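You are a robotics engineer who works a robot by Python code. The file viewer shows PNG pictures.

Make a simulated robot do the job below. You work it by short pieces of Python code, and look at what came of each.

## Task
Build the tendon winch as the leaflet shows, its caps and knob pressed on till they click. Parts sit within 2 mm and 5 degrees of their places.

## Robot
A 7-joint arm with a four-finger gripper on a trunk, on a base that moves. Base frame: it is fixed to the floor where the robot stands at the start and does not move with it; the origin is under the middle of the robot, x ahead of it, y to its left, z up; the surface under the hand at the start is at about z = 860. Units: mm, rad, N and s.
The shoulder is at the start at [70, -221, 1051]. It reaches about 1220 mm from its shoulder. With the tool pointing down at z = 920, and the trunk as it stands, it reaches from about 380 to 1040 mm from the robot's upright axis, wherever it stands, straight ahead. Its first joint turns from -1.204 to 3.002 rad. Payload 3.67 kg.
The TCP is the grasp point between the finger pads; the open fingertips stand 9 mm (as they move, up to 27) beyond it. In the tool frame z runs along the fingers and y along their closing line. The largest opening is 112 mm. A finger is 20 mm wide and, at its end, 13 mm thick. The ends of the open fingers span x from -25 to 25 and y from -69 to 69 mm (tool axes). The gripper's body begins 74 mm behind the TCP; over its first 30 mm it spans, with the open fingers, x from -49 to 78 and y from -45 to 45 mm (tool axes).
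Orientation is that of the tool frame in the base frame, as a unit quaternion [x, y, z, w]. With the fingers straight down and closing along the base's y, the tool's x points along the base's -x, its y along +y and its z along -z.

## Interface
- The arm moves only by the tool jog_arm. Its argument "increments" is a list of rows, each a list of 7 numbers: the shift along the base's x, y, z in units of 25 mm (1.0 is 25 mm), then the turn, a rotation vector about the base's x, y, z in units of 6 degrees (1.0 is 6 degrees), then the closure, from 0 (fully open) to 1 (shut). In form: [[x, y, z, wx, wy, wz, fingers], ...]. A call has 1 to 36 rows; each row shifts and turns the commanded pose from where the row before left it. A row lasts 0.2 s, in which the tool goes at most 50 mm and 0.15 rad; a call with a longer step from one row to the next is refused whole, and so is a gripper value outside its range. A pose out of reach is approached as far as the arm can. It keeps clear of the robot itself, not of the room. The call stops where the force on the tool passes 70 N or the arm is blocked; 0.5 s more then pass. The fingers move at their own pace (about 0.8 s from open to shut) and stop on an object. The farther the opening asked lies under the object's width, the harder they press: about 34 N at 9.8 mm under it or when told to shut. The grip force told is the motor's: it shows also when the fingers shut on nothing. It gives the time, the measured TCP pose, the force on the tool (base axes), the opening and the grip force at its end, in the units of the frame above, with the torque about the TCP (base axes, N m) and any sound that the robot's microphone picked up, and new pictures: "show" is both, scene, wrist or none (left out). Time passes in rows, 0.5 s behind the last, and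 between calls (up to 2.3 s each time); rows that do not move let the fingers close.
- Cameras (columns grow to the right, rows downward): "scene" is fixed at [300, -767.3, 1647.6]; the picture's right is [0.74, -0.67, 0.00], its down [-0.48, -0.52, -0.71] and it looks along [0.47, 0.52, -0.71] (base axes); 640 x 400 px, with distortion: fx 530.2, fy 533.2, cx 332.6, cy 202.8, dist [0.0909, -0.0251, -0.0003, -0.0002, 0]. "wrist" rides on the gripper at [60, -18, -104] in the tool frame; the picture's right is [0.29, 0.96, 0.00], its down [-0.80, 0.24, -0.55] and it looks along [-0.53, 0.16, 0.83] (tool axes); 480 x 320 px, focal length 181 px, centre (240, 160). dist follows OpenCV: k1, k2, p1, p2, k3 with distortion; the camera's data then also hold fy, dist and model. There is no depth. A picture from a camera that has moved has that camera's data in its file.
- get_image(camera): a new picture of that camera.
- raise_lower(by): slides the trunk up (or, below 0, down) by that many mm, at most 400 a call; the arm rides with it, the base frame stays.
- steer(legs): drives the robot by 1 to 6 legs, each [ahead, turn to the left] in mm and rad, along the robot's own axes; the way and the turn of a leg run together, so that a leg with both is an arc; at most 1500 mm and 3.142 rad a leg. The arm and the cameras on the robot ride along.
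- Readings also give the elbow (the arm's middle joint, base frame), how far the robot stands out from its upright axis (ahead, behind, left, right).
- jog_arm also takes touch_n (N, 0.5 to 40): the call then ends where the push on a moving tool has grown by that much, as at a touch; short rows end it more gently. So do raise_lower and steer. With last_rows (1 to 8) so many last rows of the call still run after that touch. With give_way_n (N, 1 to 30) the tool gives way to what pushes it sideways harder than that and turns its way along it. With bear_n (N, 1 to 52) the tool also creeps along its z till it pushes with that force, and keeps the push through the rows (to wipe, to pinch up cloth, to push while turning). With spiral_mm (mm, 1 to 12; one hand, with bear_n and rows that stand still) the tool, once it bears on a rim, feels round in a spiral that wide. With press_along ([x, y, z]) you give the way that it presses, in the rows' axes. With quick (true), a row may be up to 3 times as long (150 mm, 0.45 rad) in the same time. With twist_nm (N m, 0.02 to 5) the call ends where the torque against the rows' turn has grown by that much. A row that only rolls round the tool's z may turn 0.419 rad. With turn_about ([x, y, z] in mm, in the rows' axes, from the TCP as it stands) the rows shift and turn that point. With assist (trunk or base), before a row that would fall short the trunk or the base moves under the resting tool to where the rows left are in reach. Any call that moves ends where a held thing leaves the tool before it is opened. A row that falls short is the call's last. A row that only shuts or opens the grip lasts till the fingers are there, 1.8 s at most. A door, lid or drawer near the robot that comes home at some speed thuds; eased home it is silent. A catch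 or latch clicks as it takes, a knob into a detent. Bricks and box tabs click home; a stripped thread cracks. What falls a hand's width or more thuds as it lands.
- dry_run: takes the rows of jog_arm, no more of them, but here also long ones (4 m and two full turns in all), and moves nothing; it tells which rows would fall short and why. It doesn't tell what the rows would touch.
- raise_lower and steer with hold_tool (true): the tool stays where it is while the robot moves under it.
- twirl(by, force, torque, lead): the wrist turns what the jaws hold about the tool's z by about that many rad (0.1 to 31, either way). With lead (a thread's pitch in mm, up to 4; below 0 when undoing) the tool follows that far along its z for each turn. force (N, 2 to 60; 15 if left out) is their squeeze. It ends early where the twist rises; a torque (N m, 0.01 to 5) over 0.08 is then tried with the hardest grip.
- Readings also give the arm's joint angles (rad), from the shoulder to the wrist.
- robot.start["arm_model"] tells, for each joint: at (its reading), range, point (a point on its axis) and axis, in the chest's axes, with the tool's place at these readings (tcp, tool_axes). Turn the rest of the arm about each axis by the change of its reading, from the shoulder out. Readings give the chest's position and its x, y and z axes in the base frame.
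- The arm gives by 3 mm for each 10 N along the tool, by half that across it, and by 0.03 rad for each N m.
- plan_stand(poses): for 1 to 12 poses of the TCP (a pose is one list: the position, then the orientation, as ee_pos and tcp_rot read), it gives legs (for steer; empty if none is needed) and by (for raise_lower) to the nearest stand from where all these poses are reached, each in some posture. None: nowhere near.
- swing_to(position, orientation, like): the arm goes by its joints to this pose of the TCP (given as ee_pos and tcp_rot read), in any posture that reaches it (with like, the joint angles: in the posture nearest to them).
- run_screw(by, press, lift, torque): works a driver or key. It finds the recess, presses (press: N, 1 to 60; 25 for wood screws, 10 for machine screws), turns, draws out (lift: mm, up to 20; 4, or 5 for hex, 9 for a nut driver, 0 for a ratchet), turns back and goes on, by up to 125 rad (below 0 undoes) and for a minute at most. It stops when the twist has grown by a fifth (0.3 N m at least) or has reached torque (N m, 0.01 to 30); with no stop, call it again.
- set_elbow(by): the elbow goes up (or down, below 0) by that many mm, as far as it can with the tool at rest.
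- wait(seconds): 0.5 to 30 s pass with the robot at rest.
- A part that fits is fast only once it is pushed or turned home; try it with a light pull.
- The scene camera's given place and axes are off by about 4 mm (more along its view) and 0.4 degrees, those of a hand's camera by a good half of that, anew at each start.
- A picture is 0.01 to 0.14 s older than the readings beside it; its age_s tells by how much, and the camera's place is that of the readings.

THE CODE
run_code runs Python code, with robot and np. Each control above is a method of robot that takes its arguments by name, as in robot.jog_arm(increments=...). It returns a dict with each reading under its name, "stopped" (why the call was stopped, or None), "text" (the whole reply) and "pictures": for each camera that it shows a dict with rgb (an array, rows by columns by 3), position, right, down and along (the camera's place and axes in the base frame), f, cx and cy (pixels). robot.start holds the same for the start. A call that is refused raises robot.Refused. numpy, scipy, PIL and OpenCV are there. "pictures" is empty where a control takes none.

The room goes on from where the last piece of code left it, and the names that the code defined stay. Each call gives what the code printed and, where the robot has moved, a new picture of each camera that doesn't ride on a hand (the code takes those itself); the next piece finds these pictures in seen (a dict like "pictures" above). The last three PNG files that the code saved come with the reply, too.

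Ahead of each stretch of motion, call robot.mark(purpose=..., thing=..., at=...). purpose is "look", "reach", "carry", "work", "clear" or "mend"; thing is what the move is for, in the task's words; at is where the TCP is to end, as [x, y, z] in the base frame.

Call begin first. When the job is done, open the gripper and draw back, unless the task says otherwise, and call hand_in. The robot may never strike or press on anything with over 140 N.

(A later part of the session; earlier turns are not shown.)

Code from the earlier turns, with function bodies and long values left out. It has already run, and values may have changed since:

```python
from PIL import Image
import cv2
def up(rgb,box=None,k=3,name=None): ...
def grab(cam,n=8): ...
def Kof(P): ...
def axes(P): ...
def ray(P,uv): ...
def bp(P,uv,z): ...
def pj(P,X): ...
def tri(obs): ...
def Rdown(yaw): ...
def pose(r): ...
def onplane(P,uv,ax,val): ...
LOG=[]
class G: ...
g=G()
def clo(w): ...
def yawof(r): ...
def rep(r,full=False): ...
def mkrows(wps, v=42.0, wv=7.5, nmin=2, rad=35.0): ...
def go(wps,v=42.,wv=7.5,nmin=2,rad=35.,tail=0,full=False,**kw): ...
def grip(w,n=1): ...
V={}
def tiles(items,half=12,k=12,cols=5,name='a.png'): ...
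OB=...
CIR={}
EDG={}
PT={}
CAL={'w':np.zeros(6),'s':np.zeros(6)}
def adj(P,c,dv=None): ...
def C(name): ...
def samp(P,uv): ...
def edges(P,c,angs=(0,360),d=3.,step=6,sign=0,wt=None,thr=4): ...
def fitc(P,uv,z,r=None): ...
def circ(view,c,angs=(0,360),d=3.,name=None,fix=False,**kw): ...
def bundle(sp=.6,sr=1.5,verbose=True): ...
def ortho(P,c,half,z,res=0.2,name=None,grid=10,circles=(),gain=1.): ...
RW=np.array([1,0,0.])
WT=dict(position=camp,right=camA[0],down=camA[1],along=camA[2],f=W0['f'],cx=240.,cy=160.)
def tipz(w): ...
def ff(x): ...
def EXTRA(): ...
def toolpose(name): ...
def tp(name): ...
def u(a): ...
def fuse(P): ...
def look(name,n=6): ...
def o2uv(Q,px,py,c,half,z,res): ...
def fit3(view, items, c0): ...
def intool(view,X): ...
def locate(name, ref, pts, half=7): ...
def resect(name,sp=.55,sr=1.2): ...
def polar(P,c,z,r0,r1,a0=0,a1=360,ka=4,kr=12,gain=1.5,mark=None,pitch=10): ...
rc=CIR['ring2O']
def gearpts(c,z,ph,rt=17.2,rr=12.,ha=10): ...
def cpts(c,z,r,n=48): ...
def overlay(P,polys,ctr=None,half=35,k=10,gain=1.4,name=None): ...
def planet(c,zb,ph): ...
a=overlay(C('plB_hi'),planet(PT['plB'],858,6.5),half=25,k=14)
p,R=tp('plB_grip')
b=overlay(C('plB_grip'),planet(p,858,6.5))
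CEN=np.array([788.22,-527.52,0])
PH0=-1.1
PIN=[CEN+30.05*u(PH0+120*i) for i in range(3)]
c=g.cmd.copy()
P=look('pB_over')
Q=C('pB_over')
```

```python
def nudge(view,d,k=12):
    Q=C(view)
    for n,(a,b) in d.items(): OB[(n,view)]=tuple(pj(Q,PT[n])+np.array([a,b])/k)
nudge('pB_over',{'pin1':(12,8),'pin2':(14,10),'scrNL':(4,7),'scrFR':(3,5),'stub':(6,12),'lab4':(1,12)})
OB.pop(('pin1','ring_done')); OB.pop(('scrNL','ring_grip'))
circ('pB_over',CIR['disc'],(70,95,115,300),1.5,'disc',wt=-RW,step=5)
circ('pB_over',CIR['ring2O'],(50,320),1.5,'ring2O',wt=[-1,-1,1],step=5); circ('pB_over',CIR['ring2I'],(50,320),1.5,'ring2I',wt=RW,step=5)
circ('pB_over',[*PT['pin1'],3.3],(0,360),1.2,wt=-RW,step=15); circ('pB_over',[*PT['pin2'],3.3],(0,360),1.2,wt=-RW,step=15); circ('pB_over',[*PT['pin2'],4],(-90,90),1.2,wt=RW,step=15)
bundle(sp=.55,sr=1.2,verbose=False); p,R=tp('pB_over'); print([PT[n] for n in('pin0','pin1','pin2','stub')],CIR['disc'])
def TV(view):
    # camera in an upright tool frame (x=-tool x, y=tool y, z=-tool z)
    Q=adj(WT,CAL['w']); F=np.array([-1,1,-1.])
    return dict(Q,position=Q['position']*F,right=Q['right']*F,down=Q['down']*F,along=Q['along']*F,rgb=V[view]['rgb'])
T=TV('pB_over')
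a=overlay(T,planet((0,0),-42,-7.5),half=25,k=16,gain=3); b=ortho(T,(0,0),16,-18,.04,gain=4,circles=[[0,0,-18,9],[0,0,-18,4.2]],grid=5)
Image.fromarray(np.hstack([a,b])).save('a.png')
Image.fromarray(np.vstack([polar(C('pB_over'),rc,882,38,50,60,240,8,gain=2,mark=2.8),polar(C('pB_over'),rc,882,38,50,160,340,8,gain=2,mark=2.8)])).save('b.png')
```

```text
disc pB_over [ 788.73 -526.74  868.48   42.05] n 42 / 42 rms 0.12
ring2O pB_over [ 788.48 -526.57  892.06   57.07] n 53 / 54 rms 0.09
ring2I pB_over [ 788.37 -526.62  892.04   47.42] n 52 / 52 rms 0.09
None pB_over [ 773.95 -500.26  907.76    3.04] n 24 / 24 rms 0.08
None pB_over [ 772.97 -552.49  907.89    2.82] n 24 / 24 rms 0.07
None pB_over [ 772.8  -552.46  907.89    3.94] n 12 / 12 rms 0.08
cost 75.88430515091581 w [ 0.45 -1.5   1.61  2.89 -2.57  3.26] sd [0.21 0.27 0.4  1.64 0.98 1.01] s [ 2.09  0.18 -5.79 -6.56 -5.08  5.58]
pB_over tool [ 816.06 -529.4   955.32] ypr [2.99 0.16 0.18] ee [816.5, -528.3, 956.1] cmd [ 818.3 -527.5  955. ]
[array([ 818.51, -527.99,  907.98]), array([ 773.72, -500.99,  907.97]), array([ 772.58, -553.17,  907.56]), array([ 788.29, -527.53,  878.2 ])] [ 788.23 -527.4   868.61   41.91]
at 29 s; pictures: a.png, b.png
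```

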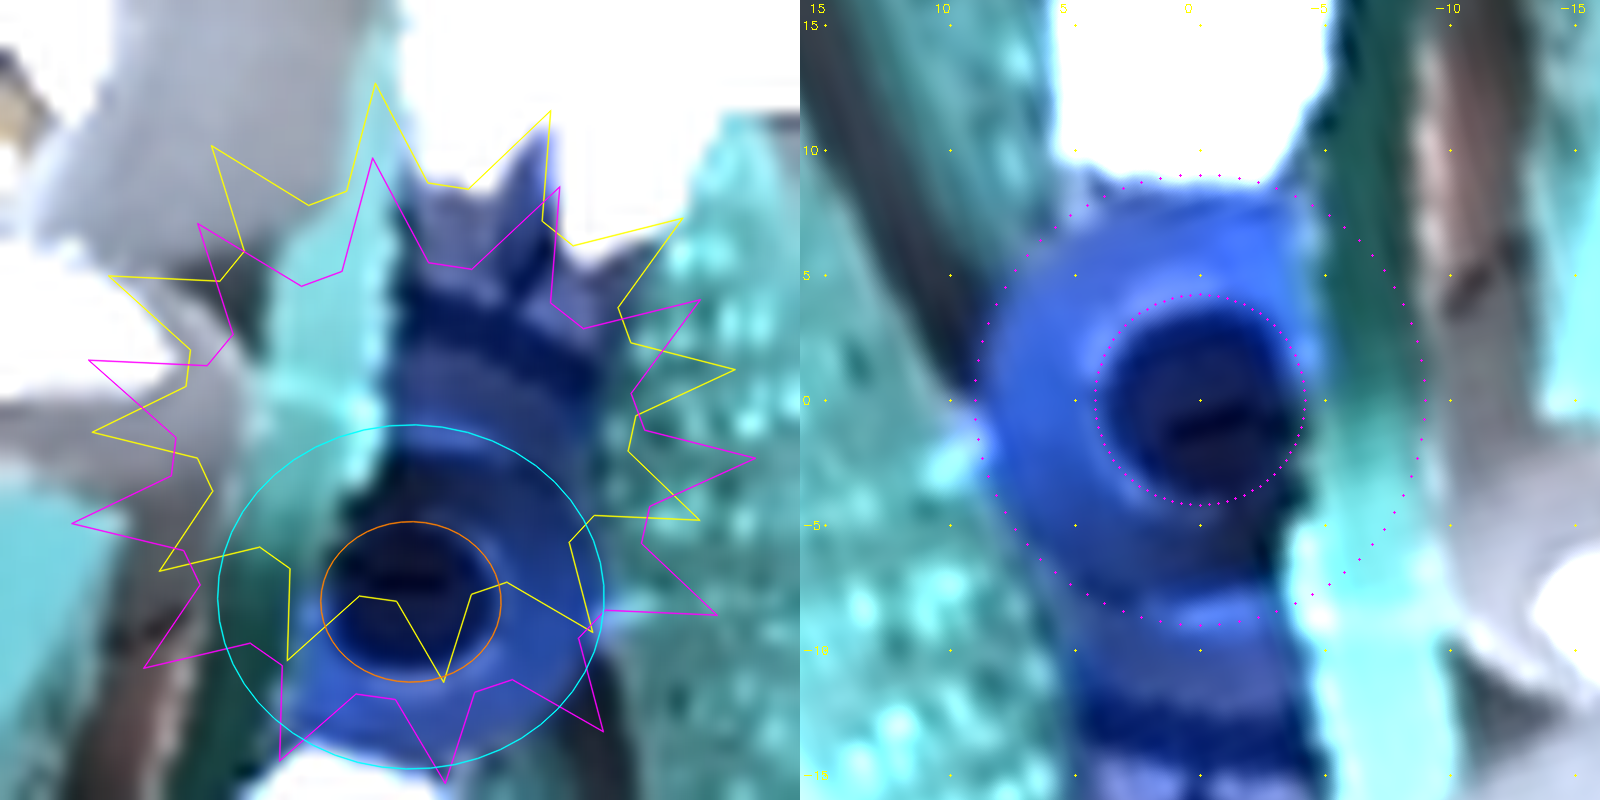

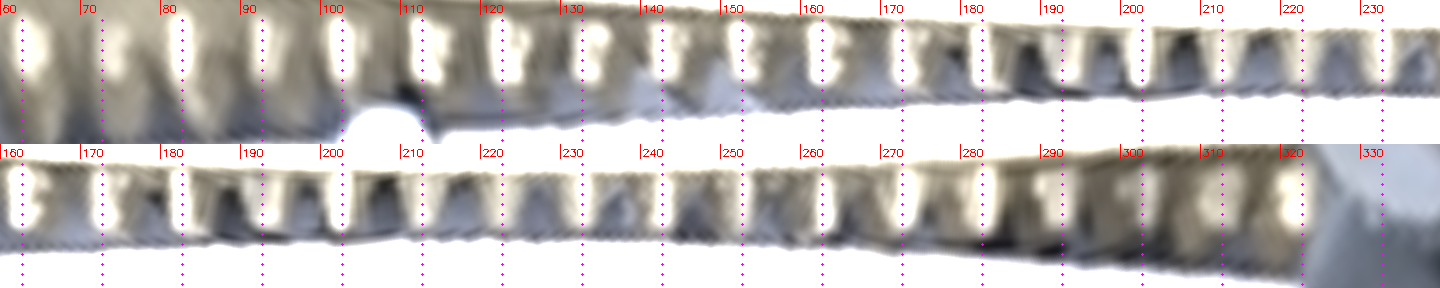

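```python
import io,contextlib
CEN=np.array([788.26,-527.42,0]); PIN=[CEN+30.1*u(PH0+120*i) for i in range(3)]
def occl(view):
    # rough mask of the gripper in the picture, from its colours and place
    w=V[view]['r']['opening']; Q=adj(WT,CAL['w']); m=np.zeros((320,480),np.uint8)
    def hull(pts): cv2.fillConvexPoly(m,cv2.convexHull(np.int32(pj(Q,pts))),1)
    tz=tipz(w)+1
    for sy in (1,-1):
        hull([[x,sy*(w/2+t),z] for x in (26,-26) for t in (-1,16) for z in (tz,tz-45)])
        hull([[x,sy*(w/2+t),z] for x in (27,-27) for t in (-1,24) for z in (tz-38,tz-62)])
        hull([[x,sy*(w/2+t),tz-50] for x in (26,-26) for t in (-1,22)]+[[x,sy*y,-78] for x in (27,-27) for y in (15,40)])
    m[215:]=1
    return cv2.dilate(m,np.ones((3,3),np.uint8))
def mcirc(view,c,m,angs=(0,360),d=1.6,name=None,fix=True,step=4,**kw):
    P=C(view); c=np.array(c,float); r0=c[3] if fix else None
    for dd in (d,d*.7):
        uv=edges(P,c,angs,dd,step=step,**kw)
        if len(uv)<5: return None
        uv=uv[m[uv[:,1].astype(int),uv[:,0].astype(int)]==0]
        if len(uv)<5: return None
        c,res=fitc(P,uv,c[2],r0)
    ok=np.abs(res)<.4
    print(' ',name,c,'n',ok.sum(),'/',len(ok),'rms %.2f'%res[ok].std())
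    if name: EDG[(name,view)]=uv[ok]
    return c
def patch(view,n,ref,half=6.5,z=None):
    # match a flat landmark between two views in its own plane
    X0=PT[n].copy(); t=np.arange(-half,half+.01,.5); D=np.array([[a,b,0] for a in t for b in t if a*a+b*b<=half*half])
    Pr=C(ref); Xr=bp(Pr,OB[(n,ref)],X0[2]); P=C(view)
    def gr(P_,X):
        f=lambda Y: samp(P_,pj(P_,Y)).mean(1)
        gx=f(X+[.5,0,0])-f(X-[.5,0,0]); gy=f(X+[0,.5,0])-f(X-[0,.5,0]); m=np.sqrt(np.hypot(gx,gy)+1); return (m-m.mean())/m.std()
    T=gr(Pr,Xr+D); return T
def loc(view,pins=(),disc=True,ring=True,d=2.2):
    m=occl(view)
    if ring:
        mcirc(view,CIR['ring2O'],m,name='ring2O',wt=[-1,-1,1],d=d); mcirc(view,CIR['ring2I'],m,name='ring2I',wt=RW,d=d)
        with contextlib.redirect_stdout(io.StringIO()): resect(view,sp=.8)
    if disc: mcirc(view,CIR['disc'],m,name='disc',wt=-RW,d=1.2)
    for i in pins:
        n='pin%d'%i if isinstance(i,int) else i
        c=mcirc(view,[*PT[n],2.95 if n!='stub' else 1.9],m,d=1.,step=15,wt=-RW)
        if c is not None: OB[(n,view)]=tuple(pj(C(view),c[:3]))
    return resect(view,sp=.8)
robot.mark(purpose='carry',thing='planet gear 1',at=[818.3,-528,920])
go([(g.cmd+[2.4,1.3,-3],None,None)],v=3)
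P=look('pB_2'); p,R=loc('pB_2',(1,2)); b=p+R.apply([.2,-.2,42]); print('bottom',b,'need',PIN[0][:2]-b[:2])
```

```text
t 30.1 pos [820.5, -526.6, 954.4] cmd [ 820.7 -526.2  952. ] ypr [2.98 0.12 0.23] F [-0.2, -0.6, 0.1] M [-0.01, 0.0, 0.0] open 14.2 gf 30.2 stop None ["joints allow a turn about the tool's z of: [4.363, -3.316]"]
  cam-ee [ 0.5  -0.94 -1.49] [ 0.23  0.88 -1.16]
  ring2O [ 788.43 -527.67  891.74   57.23] n 50 / 52 rms 0.13
  ring2I [ 788.35 -527.74  891.82   47.52] n 59 / 62 rms 0.13
  disc [ 788.23 -527.39  868.61   41.91] n 61 / 61 rms 0.15
  None [ 773.75 -500.94  907.97    2.95] n 24 / 24 rms 0.13
  None [ 772.71 -553.22  907.56    2.95] n 24 / 24 rms 0.05
resect [-0.33  0.52 -0.68  0.11  0.03 -0.09] cost 6.0
pB_2 tool [ 820.42 -526.54  952.98] ypr [2.94 0.15 0.24] ee [820.5, -526.6, 954.4] cmd [ 820.7 -526.2  952. ]
bottom [ 820.12 -526.57  910.98] need [-1.77 -1.42]
at 30 s; pictures: scene
```

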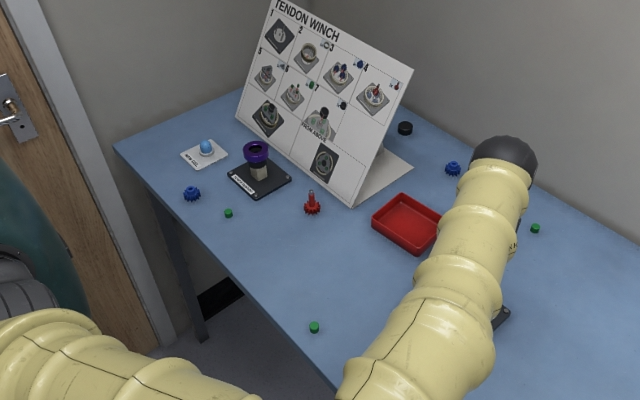

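```python
def quiet(f,*a,**k):
    with contextlib.redirect_stdout(io.StringIO()): return f(*a,**k)
go([(g.cmd+[-1.3,-1.0,-1.5],None,None)],v=2)
P=look('pB_3'); p,R=quiet(loc,'pB_3',(1,2)); tp('pB_3'); b=p+R.apply([.2,-.2,42]); print('bottom',b,'need',PIN[0][:2]-b[:2])
for l in LOG[-4:]: print(l['joint angles'],l['chest position'],l['robot x, y, heading'])
```

```text
t 31.1 pos [818.6, -527.8, 951.1] cmd [ 819.4 -527.2  950.5] ypr [2.98 0.12 0.23] F [-0.2, 0.3, -0.3] M [0.0, 0.02, 0.0] open 14.2 gf 30.6 stop None ["joints allow a turn about the tool's z of: [4.363, -3.316]"]
  cam-ee [-0.68 -0.02 -1.87] [-0.78  0.24  0.89]
pB_3 tool [ 818.56 -527.61  949.46] ypr [2.99 0.14 0.2 ] ee [818.6, -527.8, 951.1] cmd [ 819.4 -527.2  950.5]
bottom [ 818.27 -527.67  907.46] need [ 0.09 -0.33]
[2.531, 0.771, 0.618, 2.321, -1.175, -1.047, 0.857] [157.9, -1.3, 1049.5] [161.7, -0.3, -0.002]
[2.663, 1.112, 0.426, 1.808, -1.194, -1.389, 0.349] [158.1, -1.7, 1050.2] [161.7, -0.3, -0.002]
[2.649, 1.101, 0.429, 1.803, -1.187, -1.379, 0.349] [158.1, -1.8, 1050.2] [161.7, -0.3, -0.002]
[2.651, 1.107, 0.424, 1.808, -1.192, -1.375, 0.351] [158.1, -1.6, 1050.2] [161.7, -0.3, -0.002]
at 31 s; pictures: scene
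```

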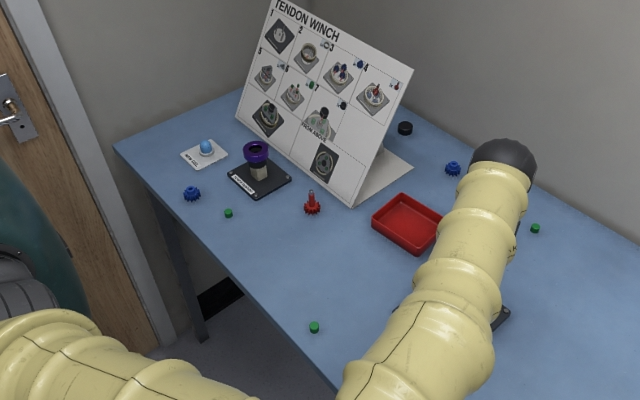

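```python
go([([g.cmd[0],g.cmd[1]-.2,920],None,None)],v=4,touch_n=8,tail=2)
P=look('pB_4'); p,R=quiet(loc,'pB_4',(1,2)); tp('pB_4'); up(P['rgb'],None,3,'a.png')
```

```text
t 34.1 pos [818.5, -526.8, 921.4] cmd [ 818.5 -526.8  921.4] ypr [ 3.09  0.57 -0.02] F [-3.9, -1.2, -1.2] M [-0.03, 0.09, 0.01] open 14.2 gf 30.2 stop stopped in row 12: the force on the tool changed by as much as was asked; the commanded pose now lies on the row's line, as far along as the tool got ["joints allow a turn about the tool's z of: [4.363, -3.316]", "stopped in row 12: the force on the tool changed by as much as was asked; the commanded pose now lies on the row's line, as far along as the tool got"]
  cam-ee [-0.32 -1.63  0.15] [ 0.68 -0.5  -1.47]
pB_4 tool [ 818.39 -527.84  921.09] ypr [3.04 0.57 0.02] ee [818.5, -526.8, 921.4] cmd [ 818.5 -526.8  921.4]
at 34 s; pictures: scene, a.png
```

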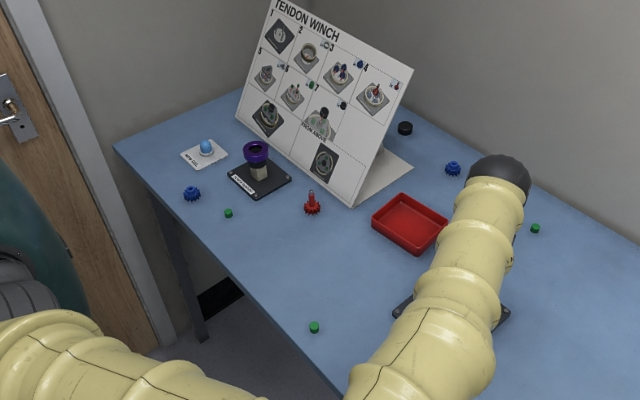

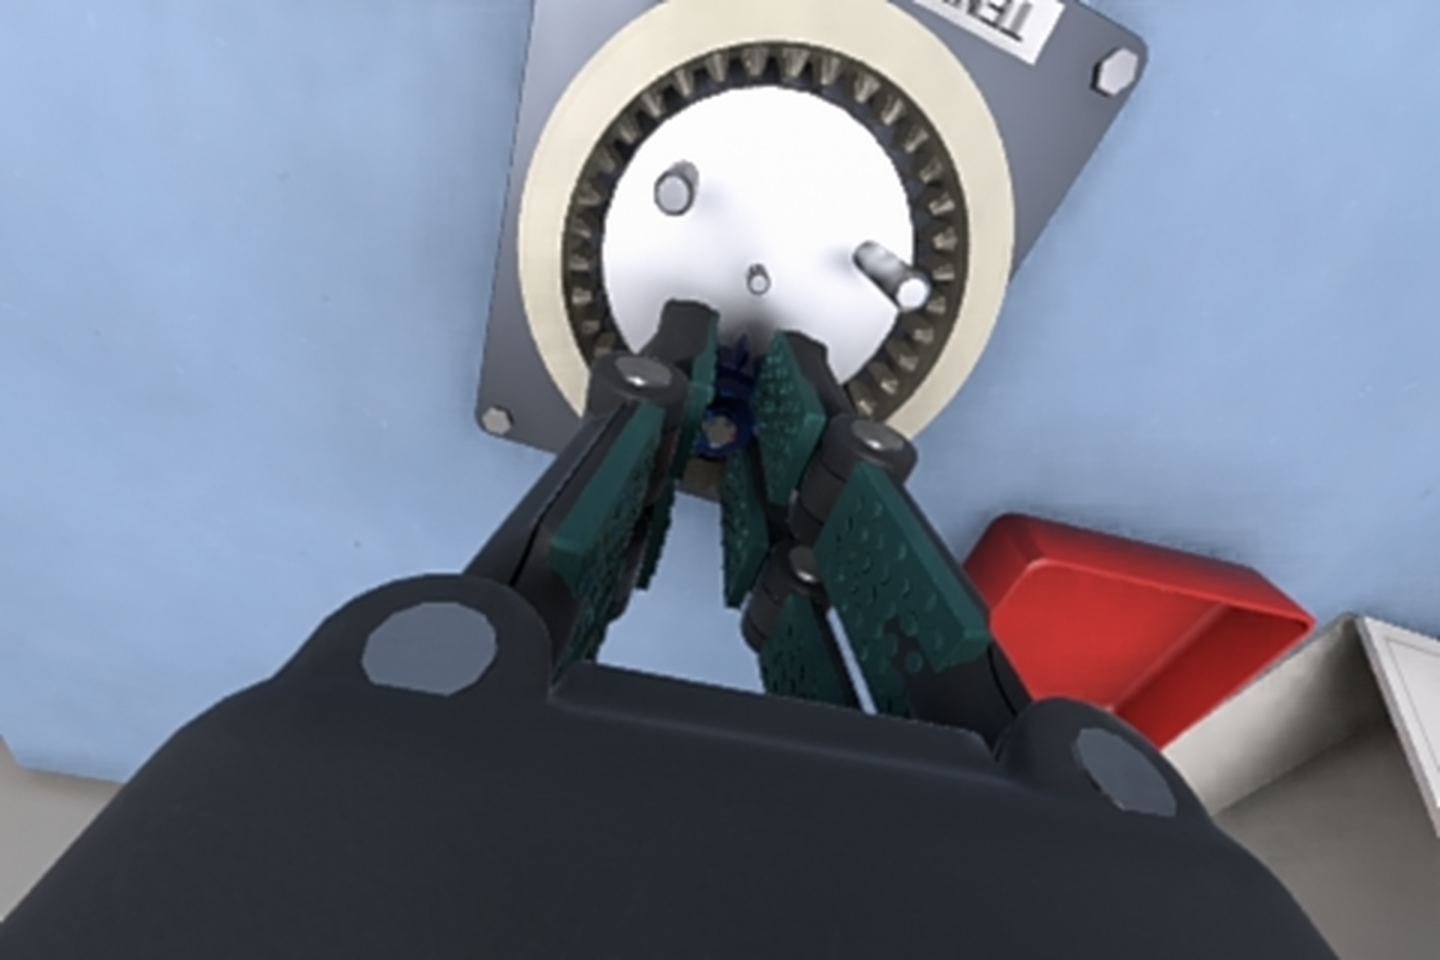

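```python
g.cmd=np.array([819.4,-527.4,920.7])
def go(wps,v=42.,wv=7.5,nmin=2,rad=35.,tail=0,full=False,**kw):
    rows,end=mkrows(wps,v,wv,nmin,rad); rows+=[[0]*6+[rows[-1][6]]]*tail
    rows=[[float(x) for x in r] for r in rows]
    assert len(rows)<=36,len(rows)
    c0=g.cmd.copy(); r=robot.jog_arm(increments=rows,**kw)
    g.cmd=end[:3].copy(); g.yaw=end[3]; g.w=end[4]
    if 'bear_n' in kw or 'give_way_n' in kw: g.cmd=np.array(r['ee_pos'],float)-[0,0,.7]
    elif r['stopped']:
        d=end[:3]-c0; e=np.array(r['ee_pos'])-[0,0,.7]
        g.cmd=c0+d*np.clip((e-c0)@d/(d@d),0,1) if len(wps)==1 else e
    return rep(r,full)
def dry(wps,**k):
    rows,_=mkrows(wps,**k); print('dry:',len(rows),robot.dry_run(increments=[[float(x) for x in r] for r in rows])['text'])
robot.mark(purpose='clear',thing='planet gear 1',at=[818.4,-527.8,921])
grip(30)
P=look('pB_rel'); p,R=quiet(loc,'pB_rel',(1,2)); tp('pB_rel')
a=overlay(C('pB_rel'),planet(PIN[0],868.6,-4.4),half=30,k=10,gain=2.5)
b=overlay(C('start'),planet(PT['plA'],858,15),half=15,k=20); c=overlay(C('plB_hi'),planet(PT['plA'],858,15),half=30,k=10)
Image.fromarray(np.hstack([a,b,c])).save('a.png')
c=g.cmd; dry([([c[0],c[1],965],None,30),([613.8,22,965],3,34),([613.8,22,901],3,34)])
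```

```text
t 35.4 pos [818.9, -526.8, 921.2] cmd [ 819.4 -527.4  920.7] ypr [3.09 0.58 0.1 ] F [0.2, 1.0, 0.5] M [-0.04, 0.0, 0.02] open 29.5 gf 0.1 stop None ['mean force: [-1.25, -1.0, 0.26]', "joints allow a turn about the tool's z of: [4.363, -3.316]"]
  cam-ee [-0.26 -1.61  0.16] [-0.26 -0.22 -1.26]
pB_rel tool [ 818.74 -527.52  921.01] ypr [3.06 0.57 0.1 ] ee [818.9, -526.8, 921.2] cmd [ 819.4 -527.4  920.7]
dry: 19 every row is in reach
at 35 s; pictures: scene, a.png
```

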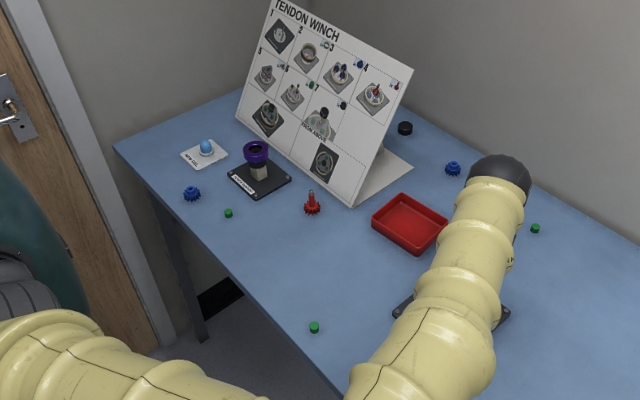

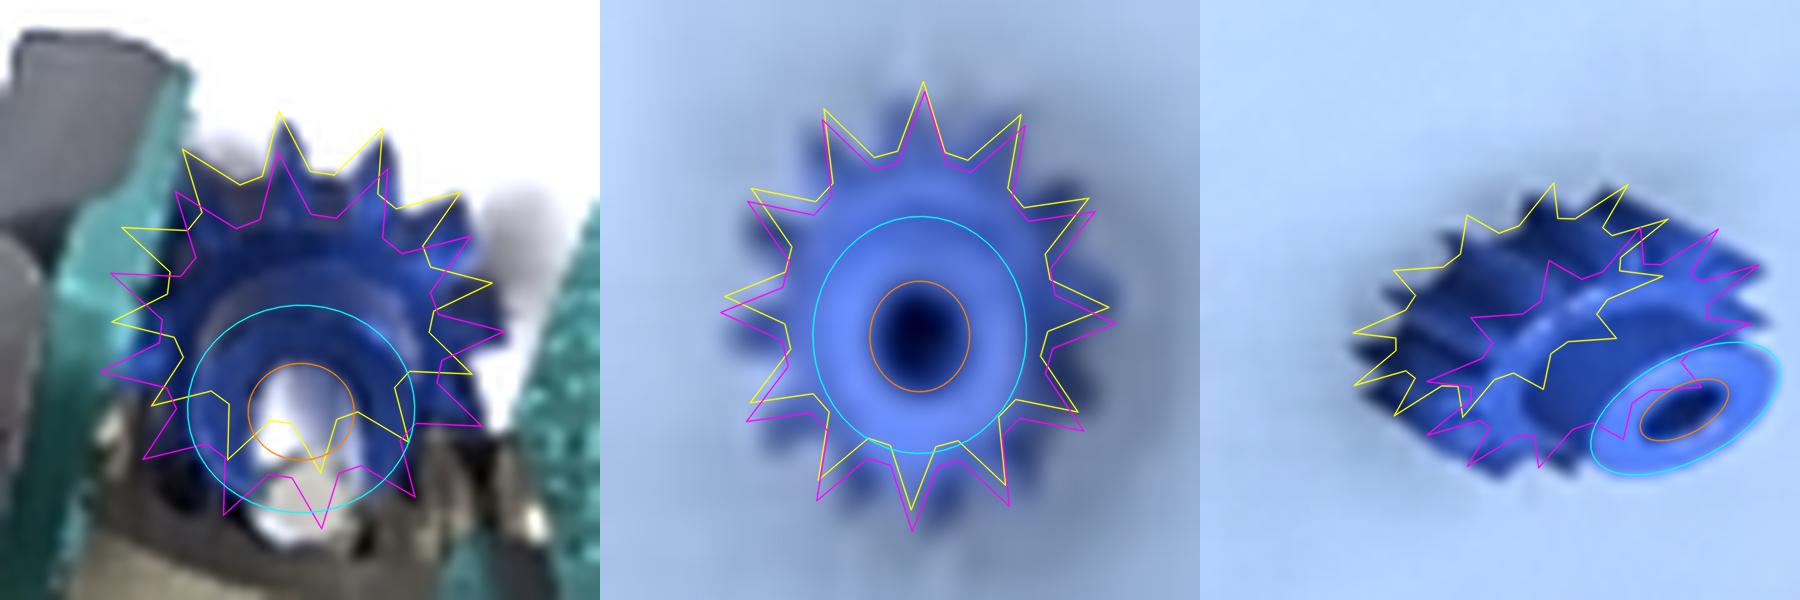

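```python
robot.mark(purpose='reach',thing='planet gear 2',at=[613.8,21.8,901.5])
c=g.cmd.copy(); go([([c[0],c[1],965],None,30),([613.9,22,965],3,36),([613.9,22,901],3,36)],rad=25)
P=look('plA_lo'); tp('plA_lo'); up(P['rgb'],None,3,'b.png')
V['S2']=grab('scene',8)
a=overlay(C('plA_lo'),planet(PT['plA'],858,22),half=30,k=10); b=overlay(C('S2'),planet(PIN[0],868.6,-4.4)[2:],half=30,k=10)
Image.fromarray(np.hstack([a,b])).save('a.png')
```

```text
t 39.7 pos [614.3, 22.3, 903.2] cmd [613.9  22.  901. ] ypr [ 2.86  0.46 -0.13] F [-0.7, 0.2, 0.4] M [0.0, -0.01, -0.03] open 35.6 gf 0.1 stop None ["joints allow a turn about the tool's z of: [2.618, -4.712]"]
  cam-ee [ 0.13 -1.91 -2.74] [0.21 0.56 0.38]
plA_lo tool [614.37  21.35 901.83] ypr [ 2.88  0.47 -0.12] ee [614.3, 22.3, 903.2] cmd [613.9  22.  901. ]
at 40 s; pictures: scene, b.png, a.png
```

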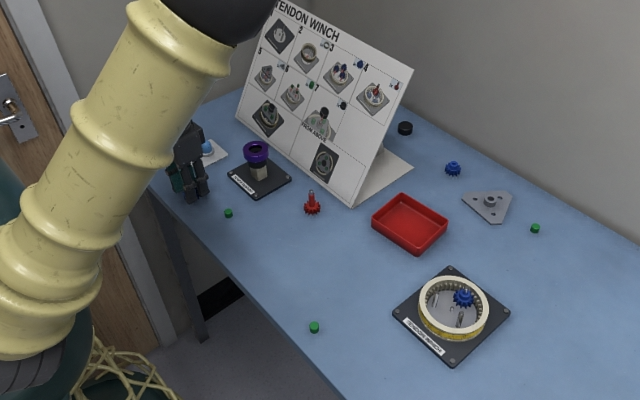

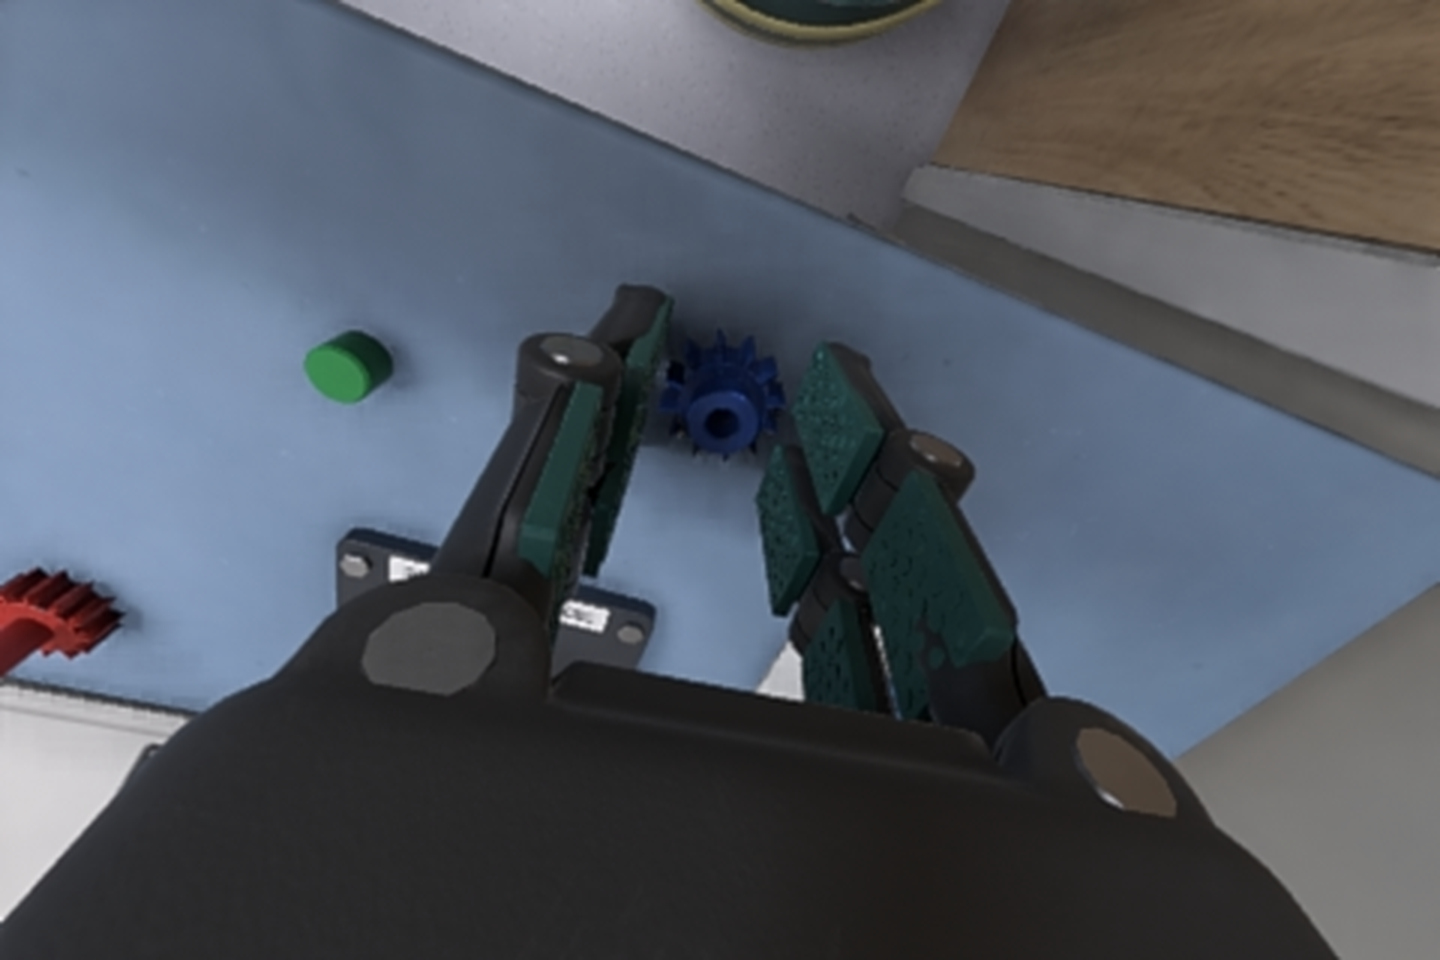

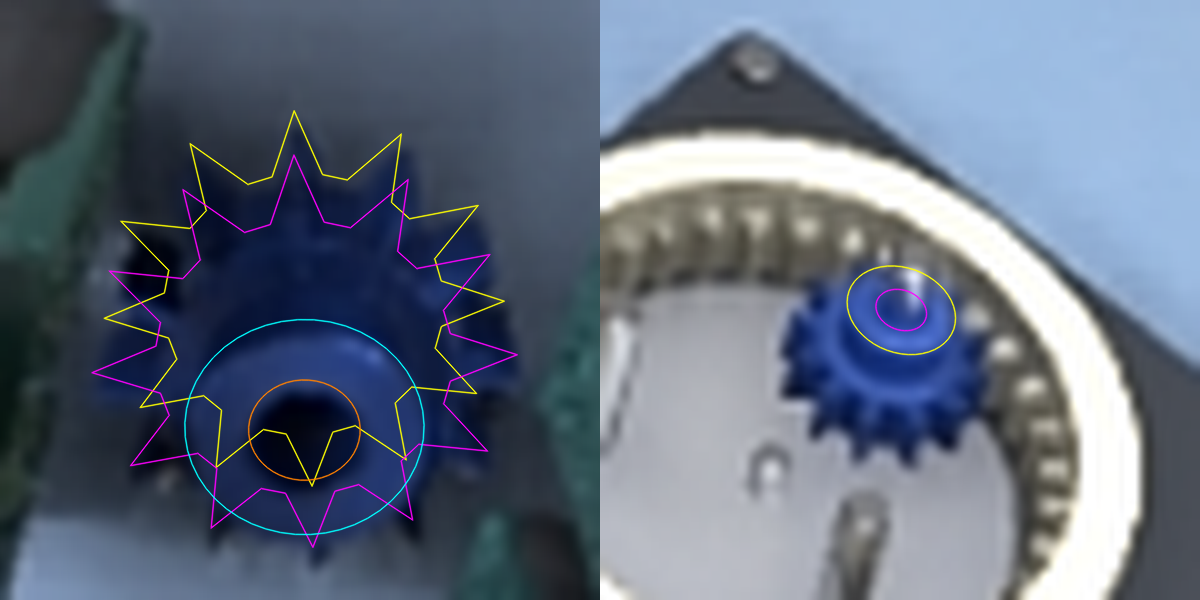

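```python
def go(wps,v=42.,wv=7.5,nmin=2,rad=35.,tail=0,full=False,level=False,creep=(),**kw):
    wps=[(np.array(p,float),y,w) for p,y,w in wps]; wps[-1][0][2]+=sum(creep)
    rows,end=mkrows(wps,v,wv,nmin,rad)
    if level:
        zt=-pose(g.r)[1].apply([0,0,1]); ax=np.degrees(np.cross(zt,[0,0,1])); rows[1][3]+=ax[0]/12; rows[1][4]+=ax[1]/12; rows[2][3]+=ax[0]/12; rows[2][4]+=ax[1]/12
    for dz in creep: rows.append([0,0,-dz/25,0,0,0,rows[-1][6]]); end[2]-=dz
    rows+=[[0]*6+[rows[-1][6]]]*tail
    rows=[[float(x) for x in r] for r in rows]
    assert len(rows)<=36,len(rows)
    c0=g.cmd.copy(); r=robot.jog_arm(increments=rows,**kw)
    g.cmd=end[:3].copy(); g.yaw=end[3]; g.w=end[4]
    if 'bear_n' in kw or 'give_way_n' in kw: g.cmd=np.array(r['ee_pos'],float)-[0,0,.7]
    elif r['stopped']:
        d=end[:3]-c0; e=np.array(r['ee_pos'])-[0,0,.7]
        g.cmd=c0+d*np.clip((e-c0)@d/(d@d),0,1) if len(wps)==1 else e
    return rep(r,full)
grip(4)
P=look('plA_grip'); tp('plA_grip')
assert 12<g.r['opening']<17
robot.mark(purpose='carry',thing='planet gear 2',at=[773.7,-501.1,921])
c=g.cmd.copy(); t=PIN[1]+[.8,.5,0]
go([([c[0],c[1],965],None,4),([t[0],t[1],985],6.6,4),([t[0],t[1],954],6.6,4)],rad=35,level=True,creep=(3,1.5,.7))
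P=look('pA_over'); up(P['rgb'],None,3,'b.png'); p,R=loc('pA_over',(2,)); b=p+R.apply([.2,-.2,43]); print('bottom',b,'need',PIN[1][:2]-b[:2])
T=TV('pA_over')
a=overlay(T,planet((0,0),-43,19),half=25,k=12,gain=3); b=ortho(T,(0,0),15,-19,.05,gain=4,circles=[[0,0,-19,9],[0,0,-19,4.2]],grid=5)
Image.fromarray(np.hstack([a,b])).save('a.png')
```

```text
t 40.6 pos [614.7, 22.6, 903.2] cmd [613.9  22.  901. ] ypr [ 2.86  0.46 -0.01] F [-0.8, 0.8, -0.3] M [-0.04, 0.01, 0.04] open 14.4 gf 33.6 stop None ['mean force: [-0.06, -0.03, 0.26]', "joints allow a turn about the tool's z of: [2.618, -4.712]"]
  cam-ee [ 0.03 -1.85 -2.73] [-1.15  0.54  0.28]
plA_grip tool [614.72  21.68 901.84] ypr [ 2.87  0.47 -0.04] ee [614.7, 22.6, 903.2] cmd [613.9  22.  901. ]
t 45.1 pos [773.7, -501.3, 954.3] cmd [ 774.51 -500.57  954.  ] ypr [ 6.07  0.   -0.  ] F [0.4, -0.1, 0.8] M [0.0, 0.0, -0.04] open 14.4 gf 33.7 stop None ["joints allow a turn about the tool's z of: [4.363, -3.316]"]
  cam-ee [ 0.82 -1.03 -0.37] [ 3.53 -0.84  0.9 ]
  ring2O [ 789.06 -527.34  891.74   57.23] n 42 / 46 rms 0.14
  ring2I [ 789.   -527.23  891.82   47.52] n 45 / 45 rms 0.10
  disc [ 788.17 -527.    868.61   41.91] n 47 / 53 rms 0.15
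  None [ 772.59 -552.59  907.56    2.95] n 17 / 24 rms 0.11
resect [-0.73 -0.09 -0.65 -0.81  0.01  0.12] cost 18.8
pA_over tool [ 773.38 -501.98  953.44] ypr [ 6.11 -0.02  0.06] ee [773.7, -501.3, 954.3] cmd [ 774.51 -500.57  954.  ]
bottom [ 773.22 -502.16  910.44] need [0.49 1.09]
at 45 s; pictures: scene, b.png, a.png
```

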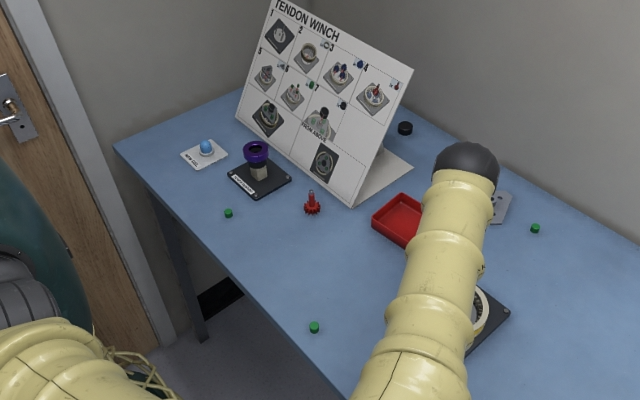

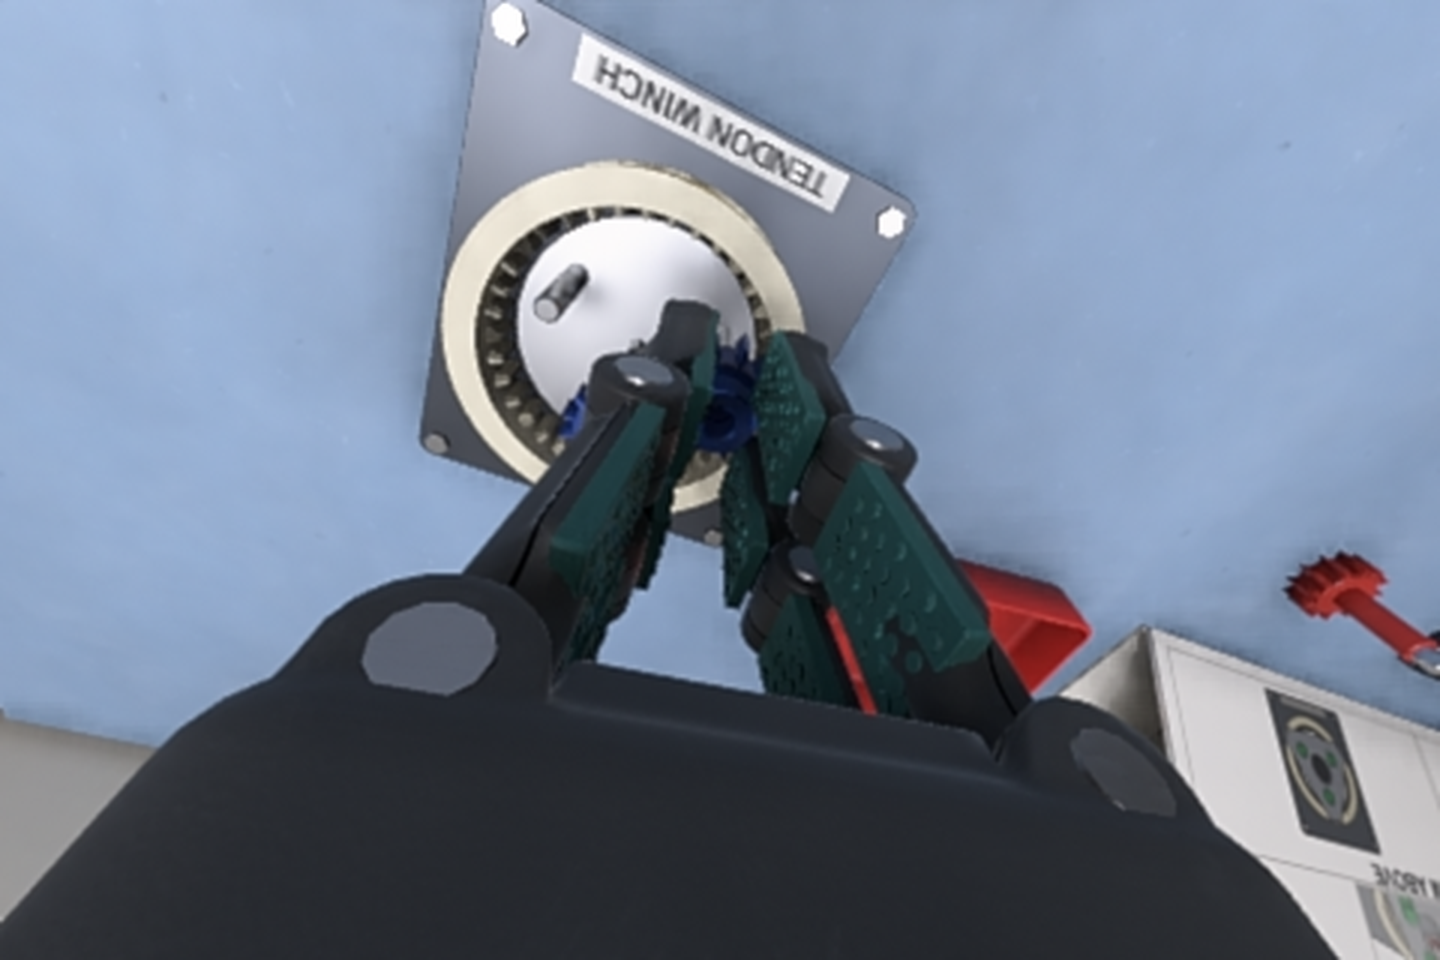

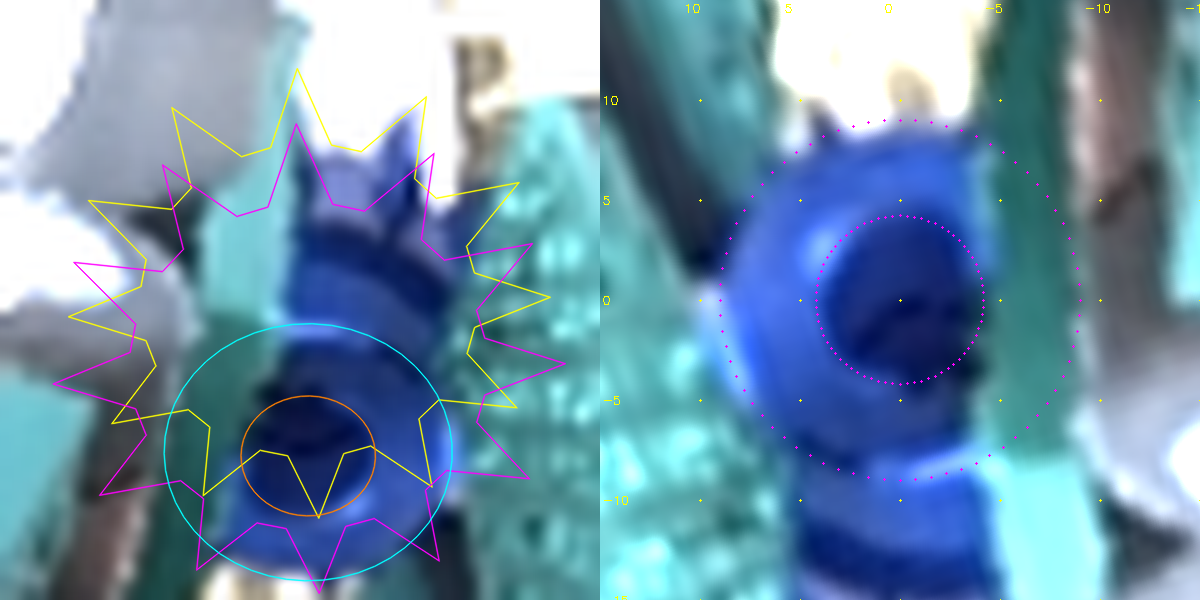

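```python
def blob(view,n,R_=6.5):
    P=C(view); X0=PT[n].copy(); t=np.arange(-R_,R_+.01,.2); D=np.array([[a,b,0] for a in t for b in t if a*a+b*b<=R_*R_]); rr=np.linalg.norm(D,axis=1)
    for it in range(2):
        uv=pj(P,X0+D)
        if uv.min()<0 or uv[:,0].max()>479 or uv[:,1].max()>319: return None
        I=samp(P,uv)[:,0]; hi=np.median(I[rr<2]); lo=np.median(I[rr>R_-.8])
        if hi-lo<25: return None
        m=(I>(hi+lo)/2)&(rr<5.8); X0=X0+D[m].mean(0)
    ar=m.sum()*.04
    return pj(P,X0),ar,X0
def loc(view,pins=(),disc=True,scr=('scrNR','scrNL','scrFR','scrFL'),dang=(0,360)):
    m=occl(view)
    for k in [k for k in EDG if k[1]==view]: EDG.pop(k)
    for it in range(2):
        f=io.StringIO()
        with contextlib.redirect_stdout(f):
            for n in scr:
                uv=pj(C(view),PT[n])
                if not(0<uv[0]<480 and 0<uv[1]<320) or m[int(uv[1]),int(uv[0])]: continue
                b=blob(view,n)
                if b is not None and 32<b[1]<55: OB[(n,view)]=tuple(b[0])
                if b is not None: print(' ',n,'area %.0f'%b[1],b[2]-PT[n])
            if disc: mcirc(view,CIR['disc'],m,angs=dang,name='disc',wt=-RW,d=2.2 if it==0 else 1.2)
            for i in pins:
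                n='pin%d'%i if isinstance(i,int) else i
                if it==0: continue
                c=mcirc(view,[*PT[n],2.95 if n!='stub' else 1.9],m,d=1.,step=15,wt=-RW)
                if c is not None: OB[(n,view)]=tuple(pj(C(view),c[:3]))
            out=resect(view,sp=.8)
    print(f.getvalue(),end=''); return out
p,R=loc('pA_over',(2,)); b=p+R.apply([0,-.2,43]); print('bottom',b,'need',PIN[1][:2]-b[:2])
m=occl('pA_over'); rc=mcirc('pA_over',CIR['ring2I'],m,wt=RW)
Image.fromarray(np.vstack([polar(C('pA_over'),rc,882,38,50,160,340,8,gain=2,mark=2.8),polar(C('pB_rel'),rc,882,38,50,60,240,8,gain=2,mark=2.8)])).save('b.png')
up(V['pA_over']['rgb'],(400,200,480,310),8,'a.png')
```

```text
scrNL area 52 [ 0.01 -0.01  0.  ]
  scrFR area 68 [ 1.08 -0.58  0.  ]
  disc [ 788.22 -527.43  868.61   41.91] n 48 / 53 rms 0.16
  None [ 772.17 -553.08  907.56    2.95] n 17 / 24 rms 0.11
resect [-0.65 -0.35  0.09 -0.13  0.57  0.33] cost 5.2
pA_over tool [ 773.39 -502.16  954.17] ypr [6.12 0.01 0.09] ee [773.7, -501.3, 954.3] cmd [ 774.51 -500.57  954.  ]
bottom [ 773.41 -502.29  911.17] need [0.31 1.22]
  None [ 788.26 -527.59  891.82   47.52] n 45 / 45 rms 0.10
at 45 s; pictures: b.png, a.png
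```

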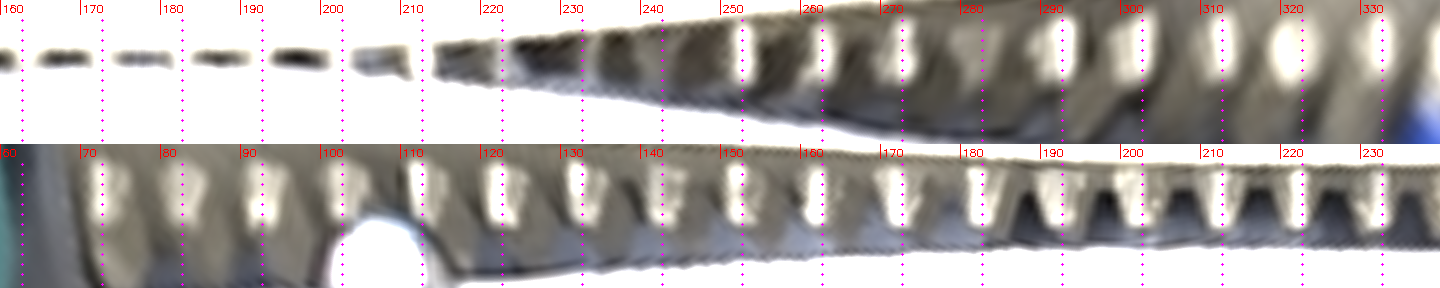

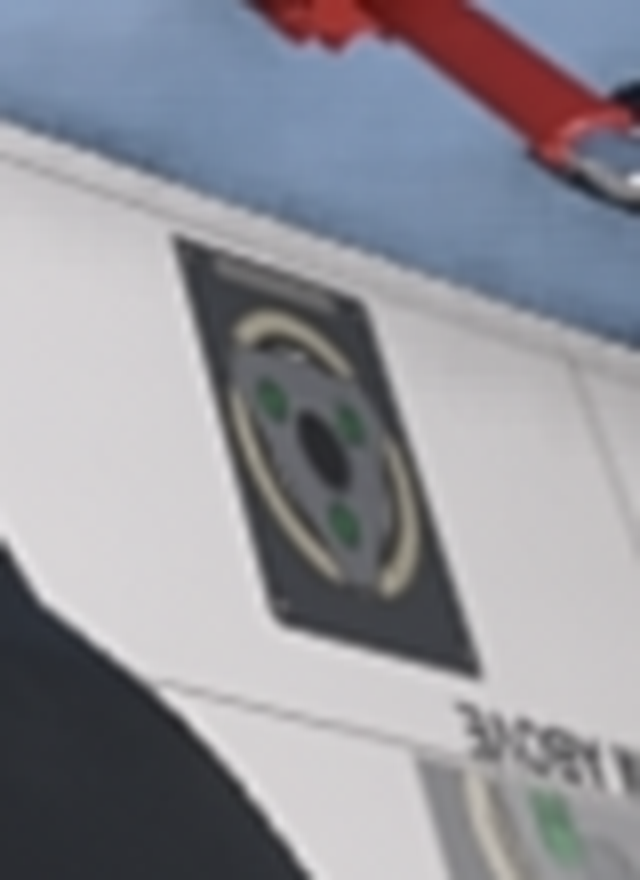

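```python
t=g.cmd+[.2,1.0,-1.5]
go([(t,3.4,None),([t[0],t[1],921],3.4,None)],v=4,wv=1.5,rad=.5,touch_n=8)
P=look('pA_2'); p,R=quiet(loc,'pA_2',(2,)); tp('pA_2'); up(P['rgb'],None,3,'a.png')
```

```text
t 48.0 pos [773.1, -499.7, 922.1] cmd [ 774.71 -499.57  921.  ] ypr [3.32 0.   0.11] F [-1.6, -1.3, 1.0] M [-0.09, 0.02, -0.01] open 14.4 gf 34.5 stop None ["joints allow a turn about the tool's z of: [4.363, -3.491]"]
  cam-ee [ 0.02 -2.12 -0.98] [-0.24  1.97  0.94]
pA_2 tool [ 773.05 -500.9   921.14] ypr [3.35 0.06 0.1 ] ee [773.1, -499.7, 922.1] cmd [ 774.71 -499.57  921.  ]
at 48 s; pictures: scene, a.png
```

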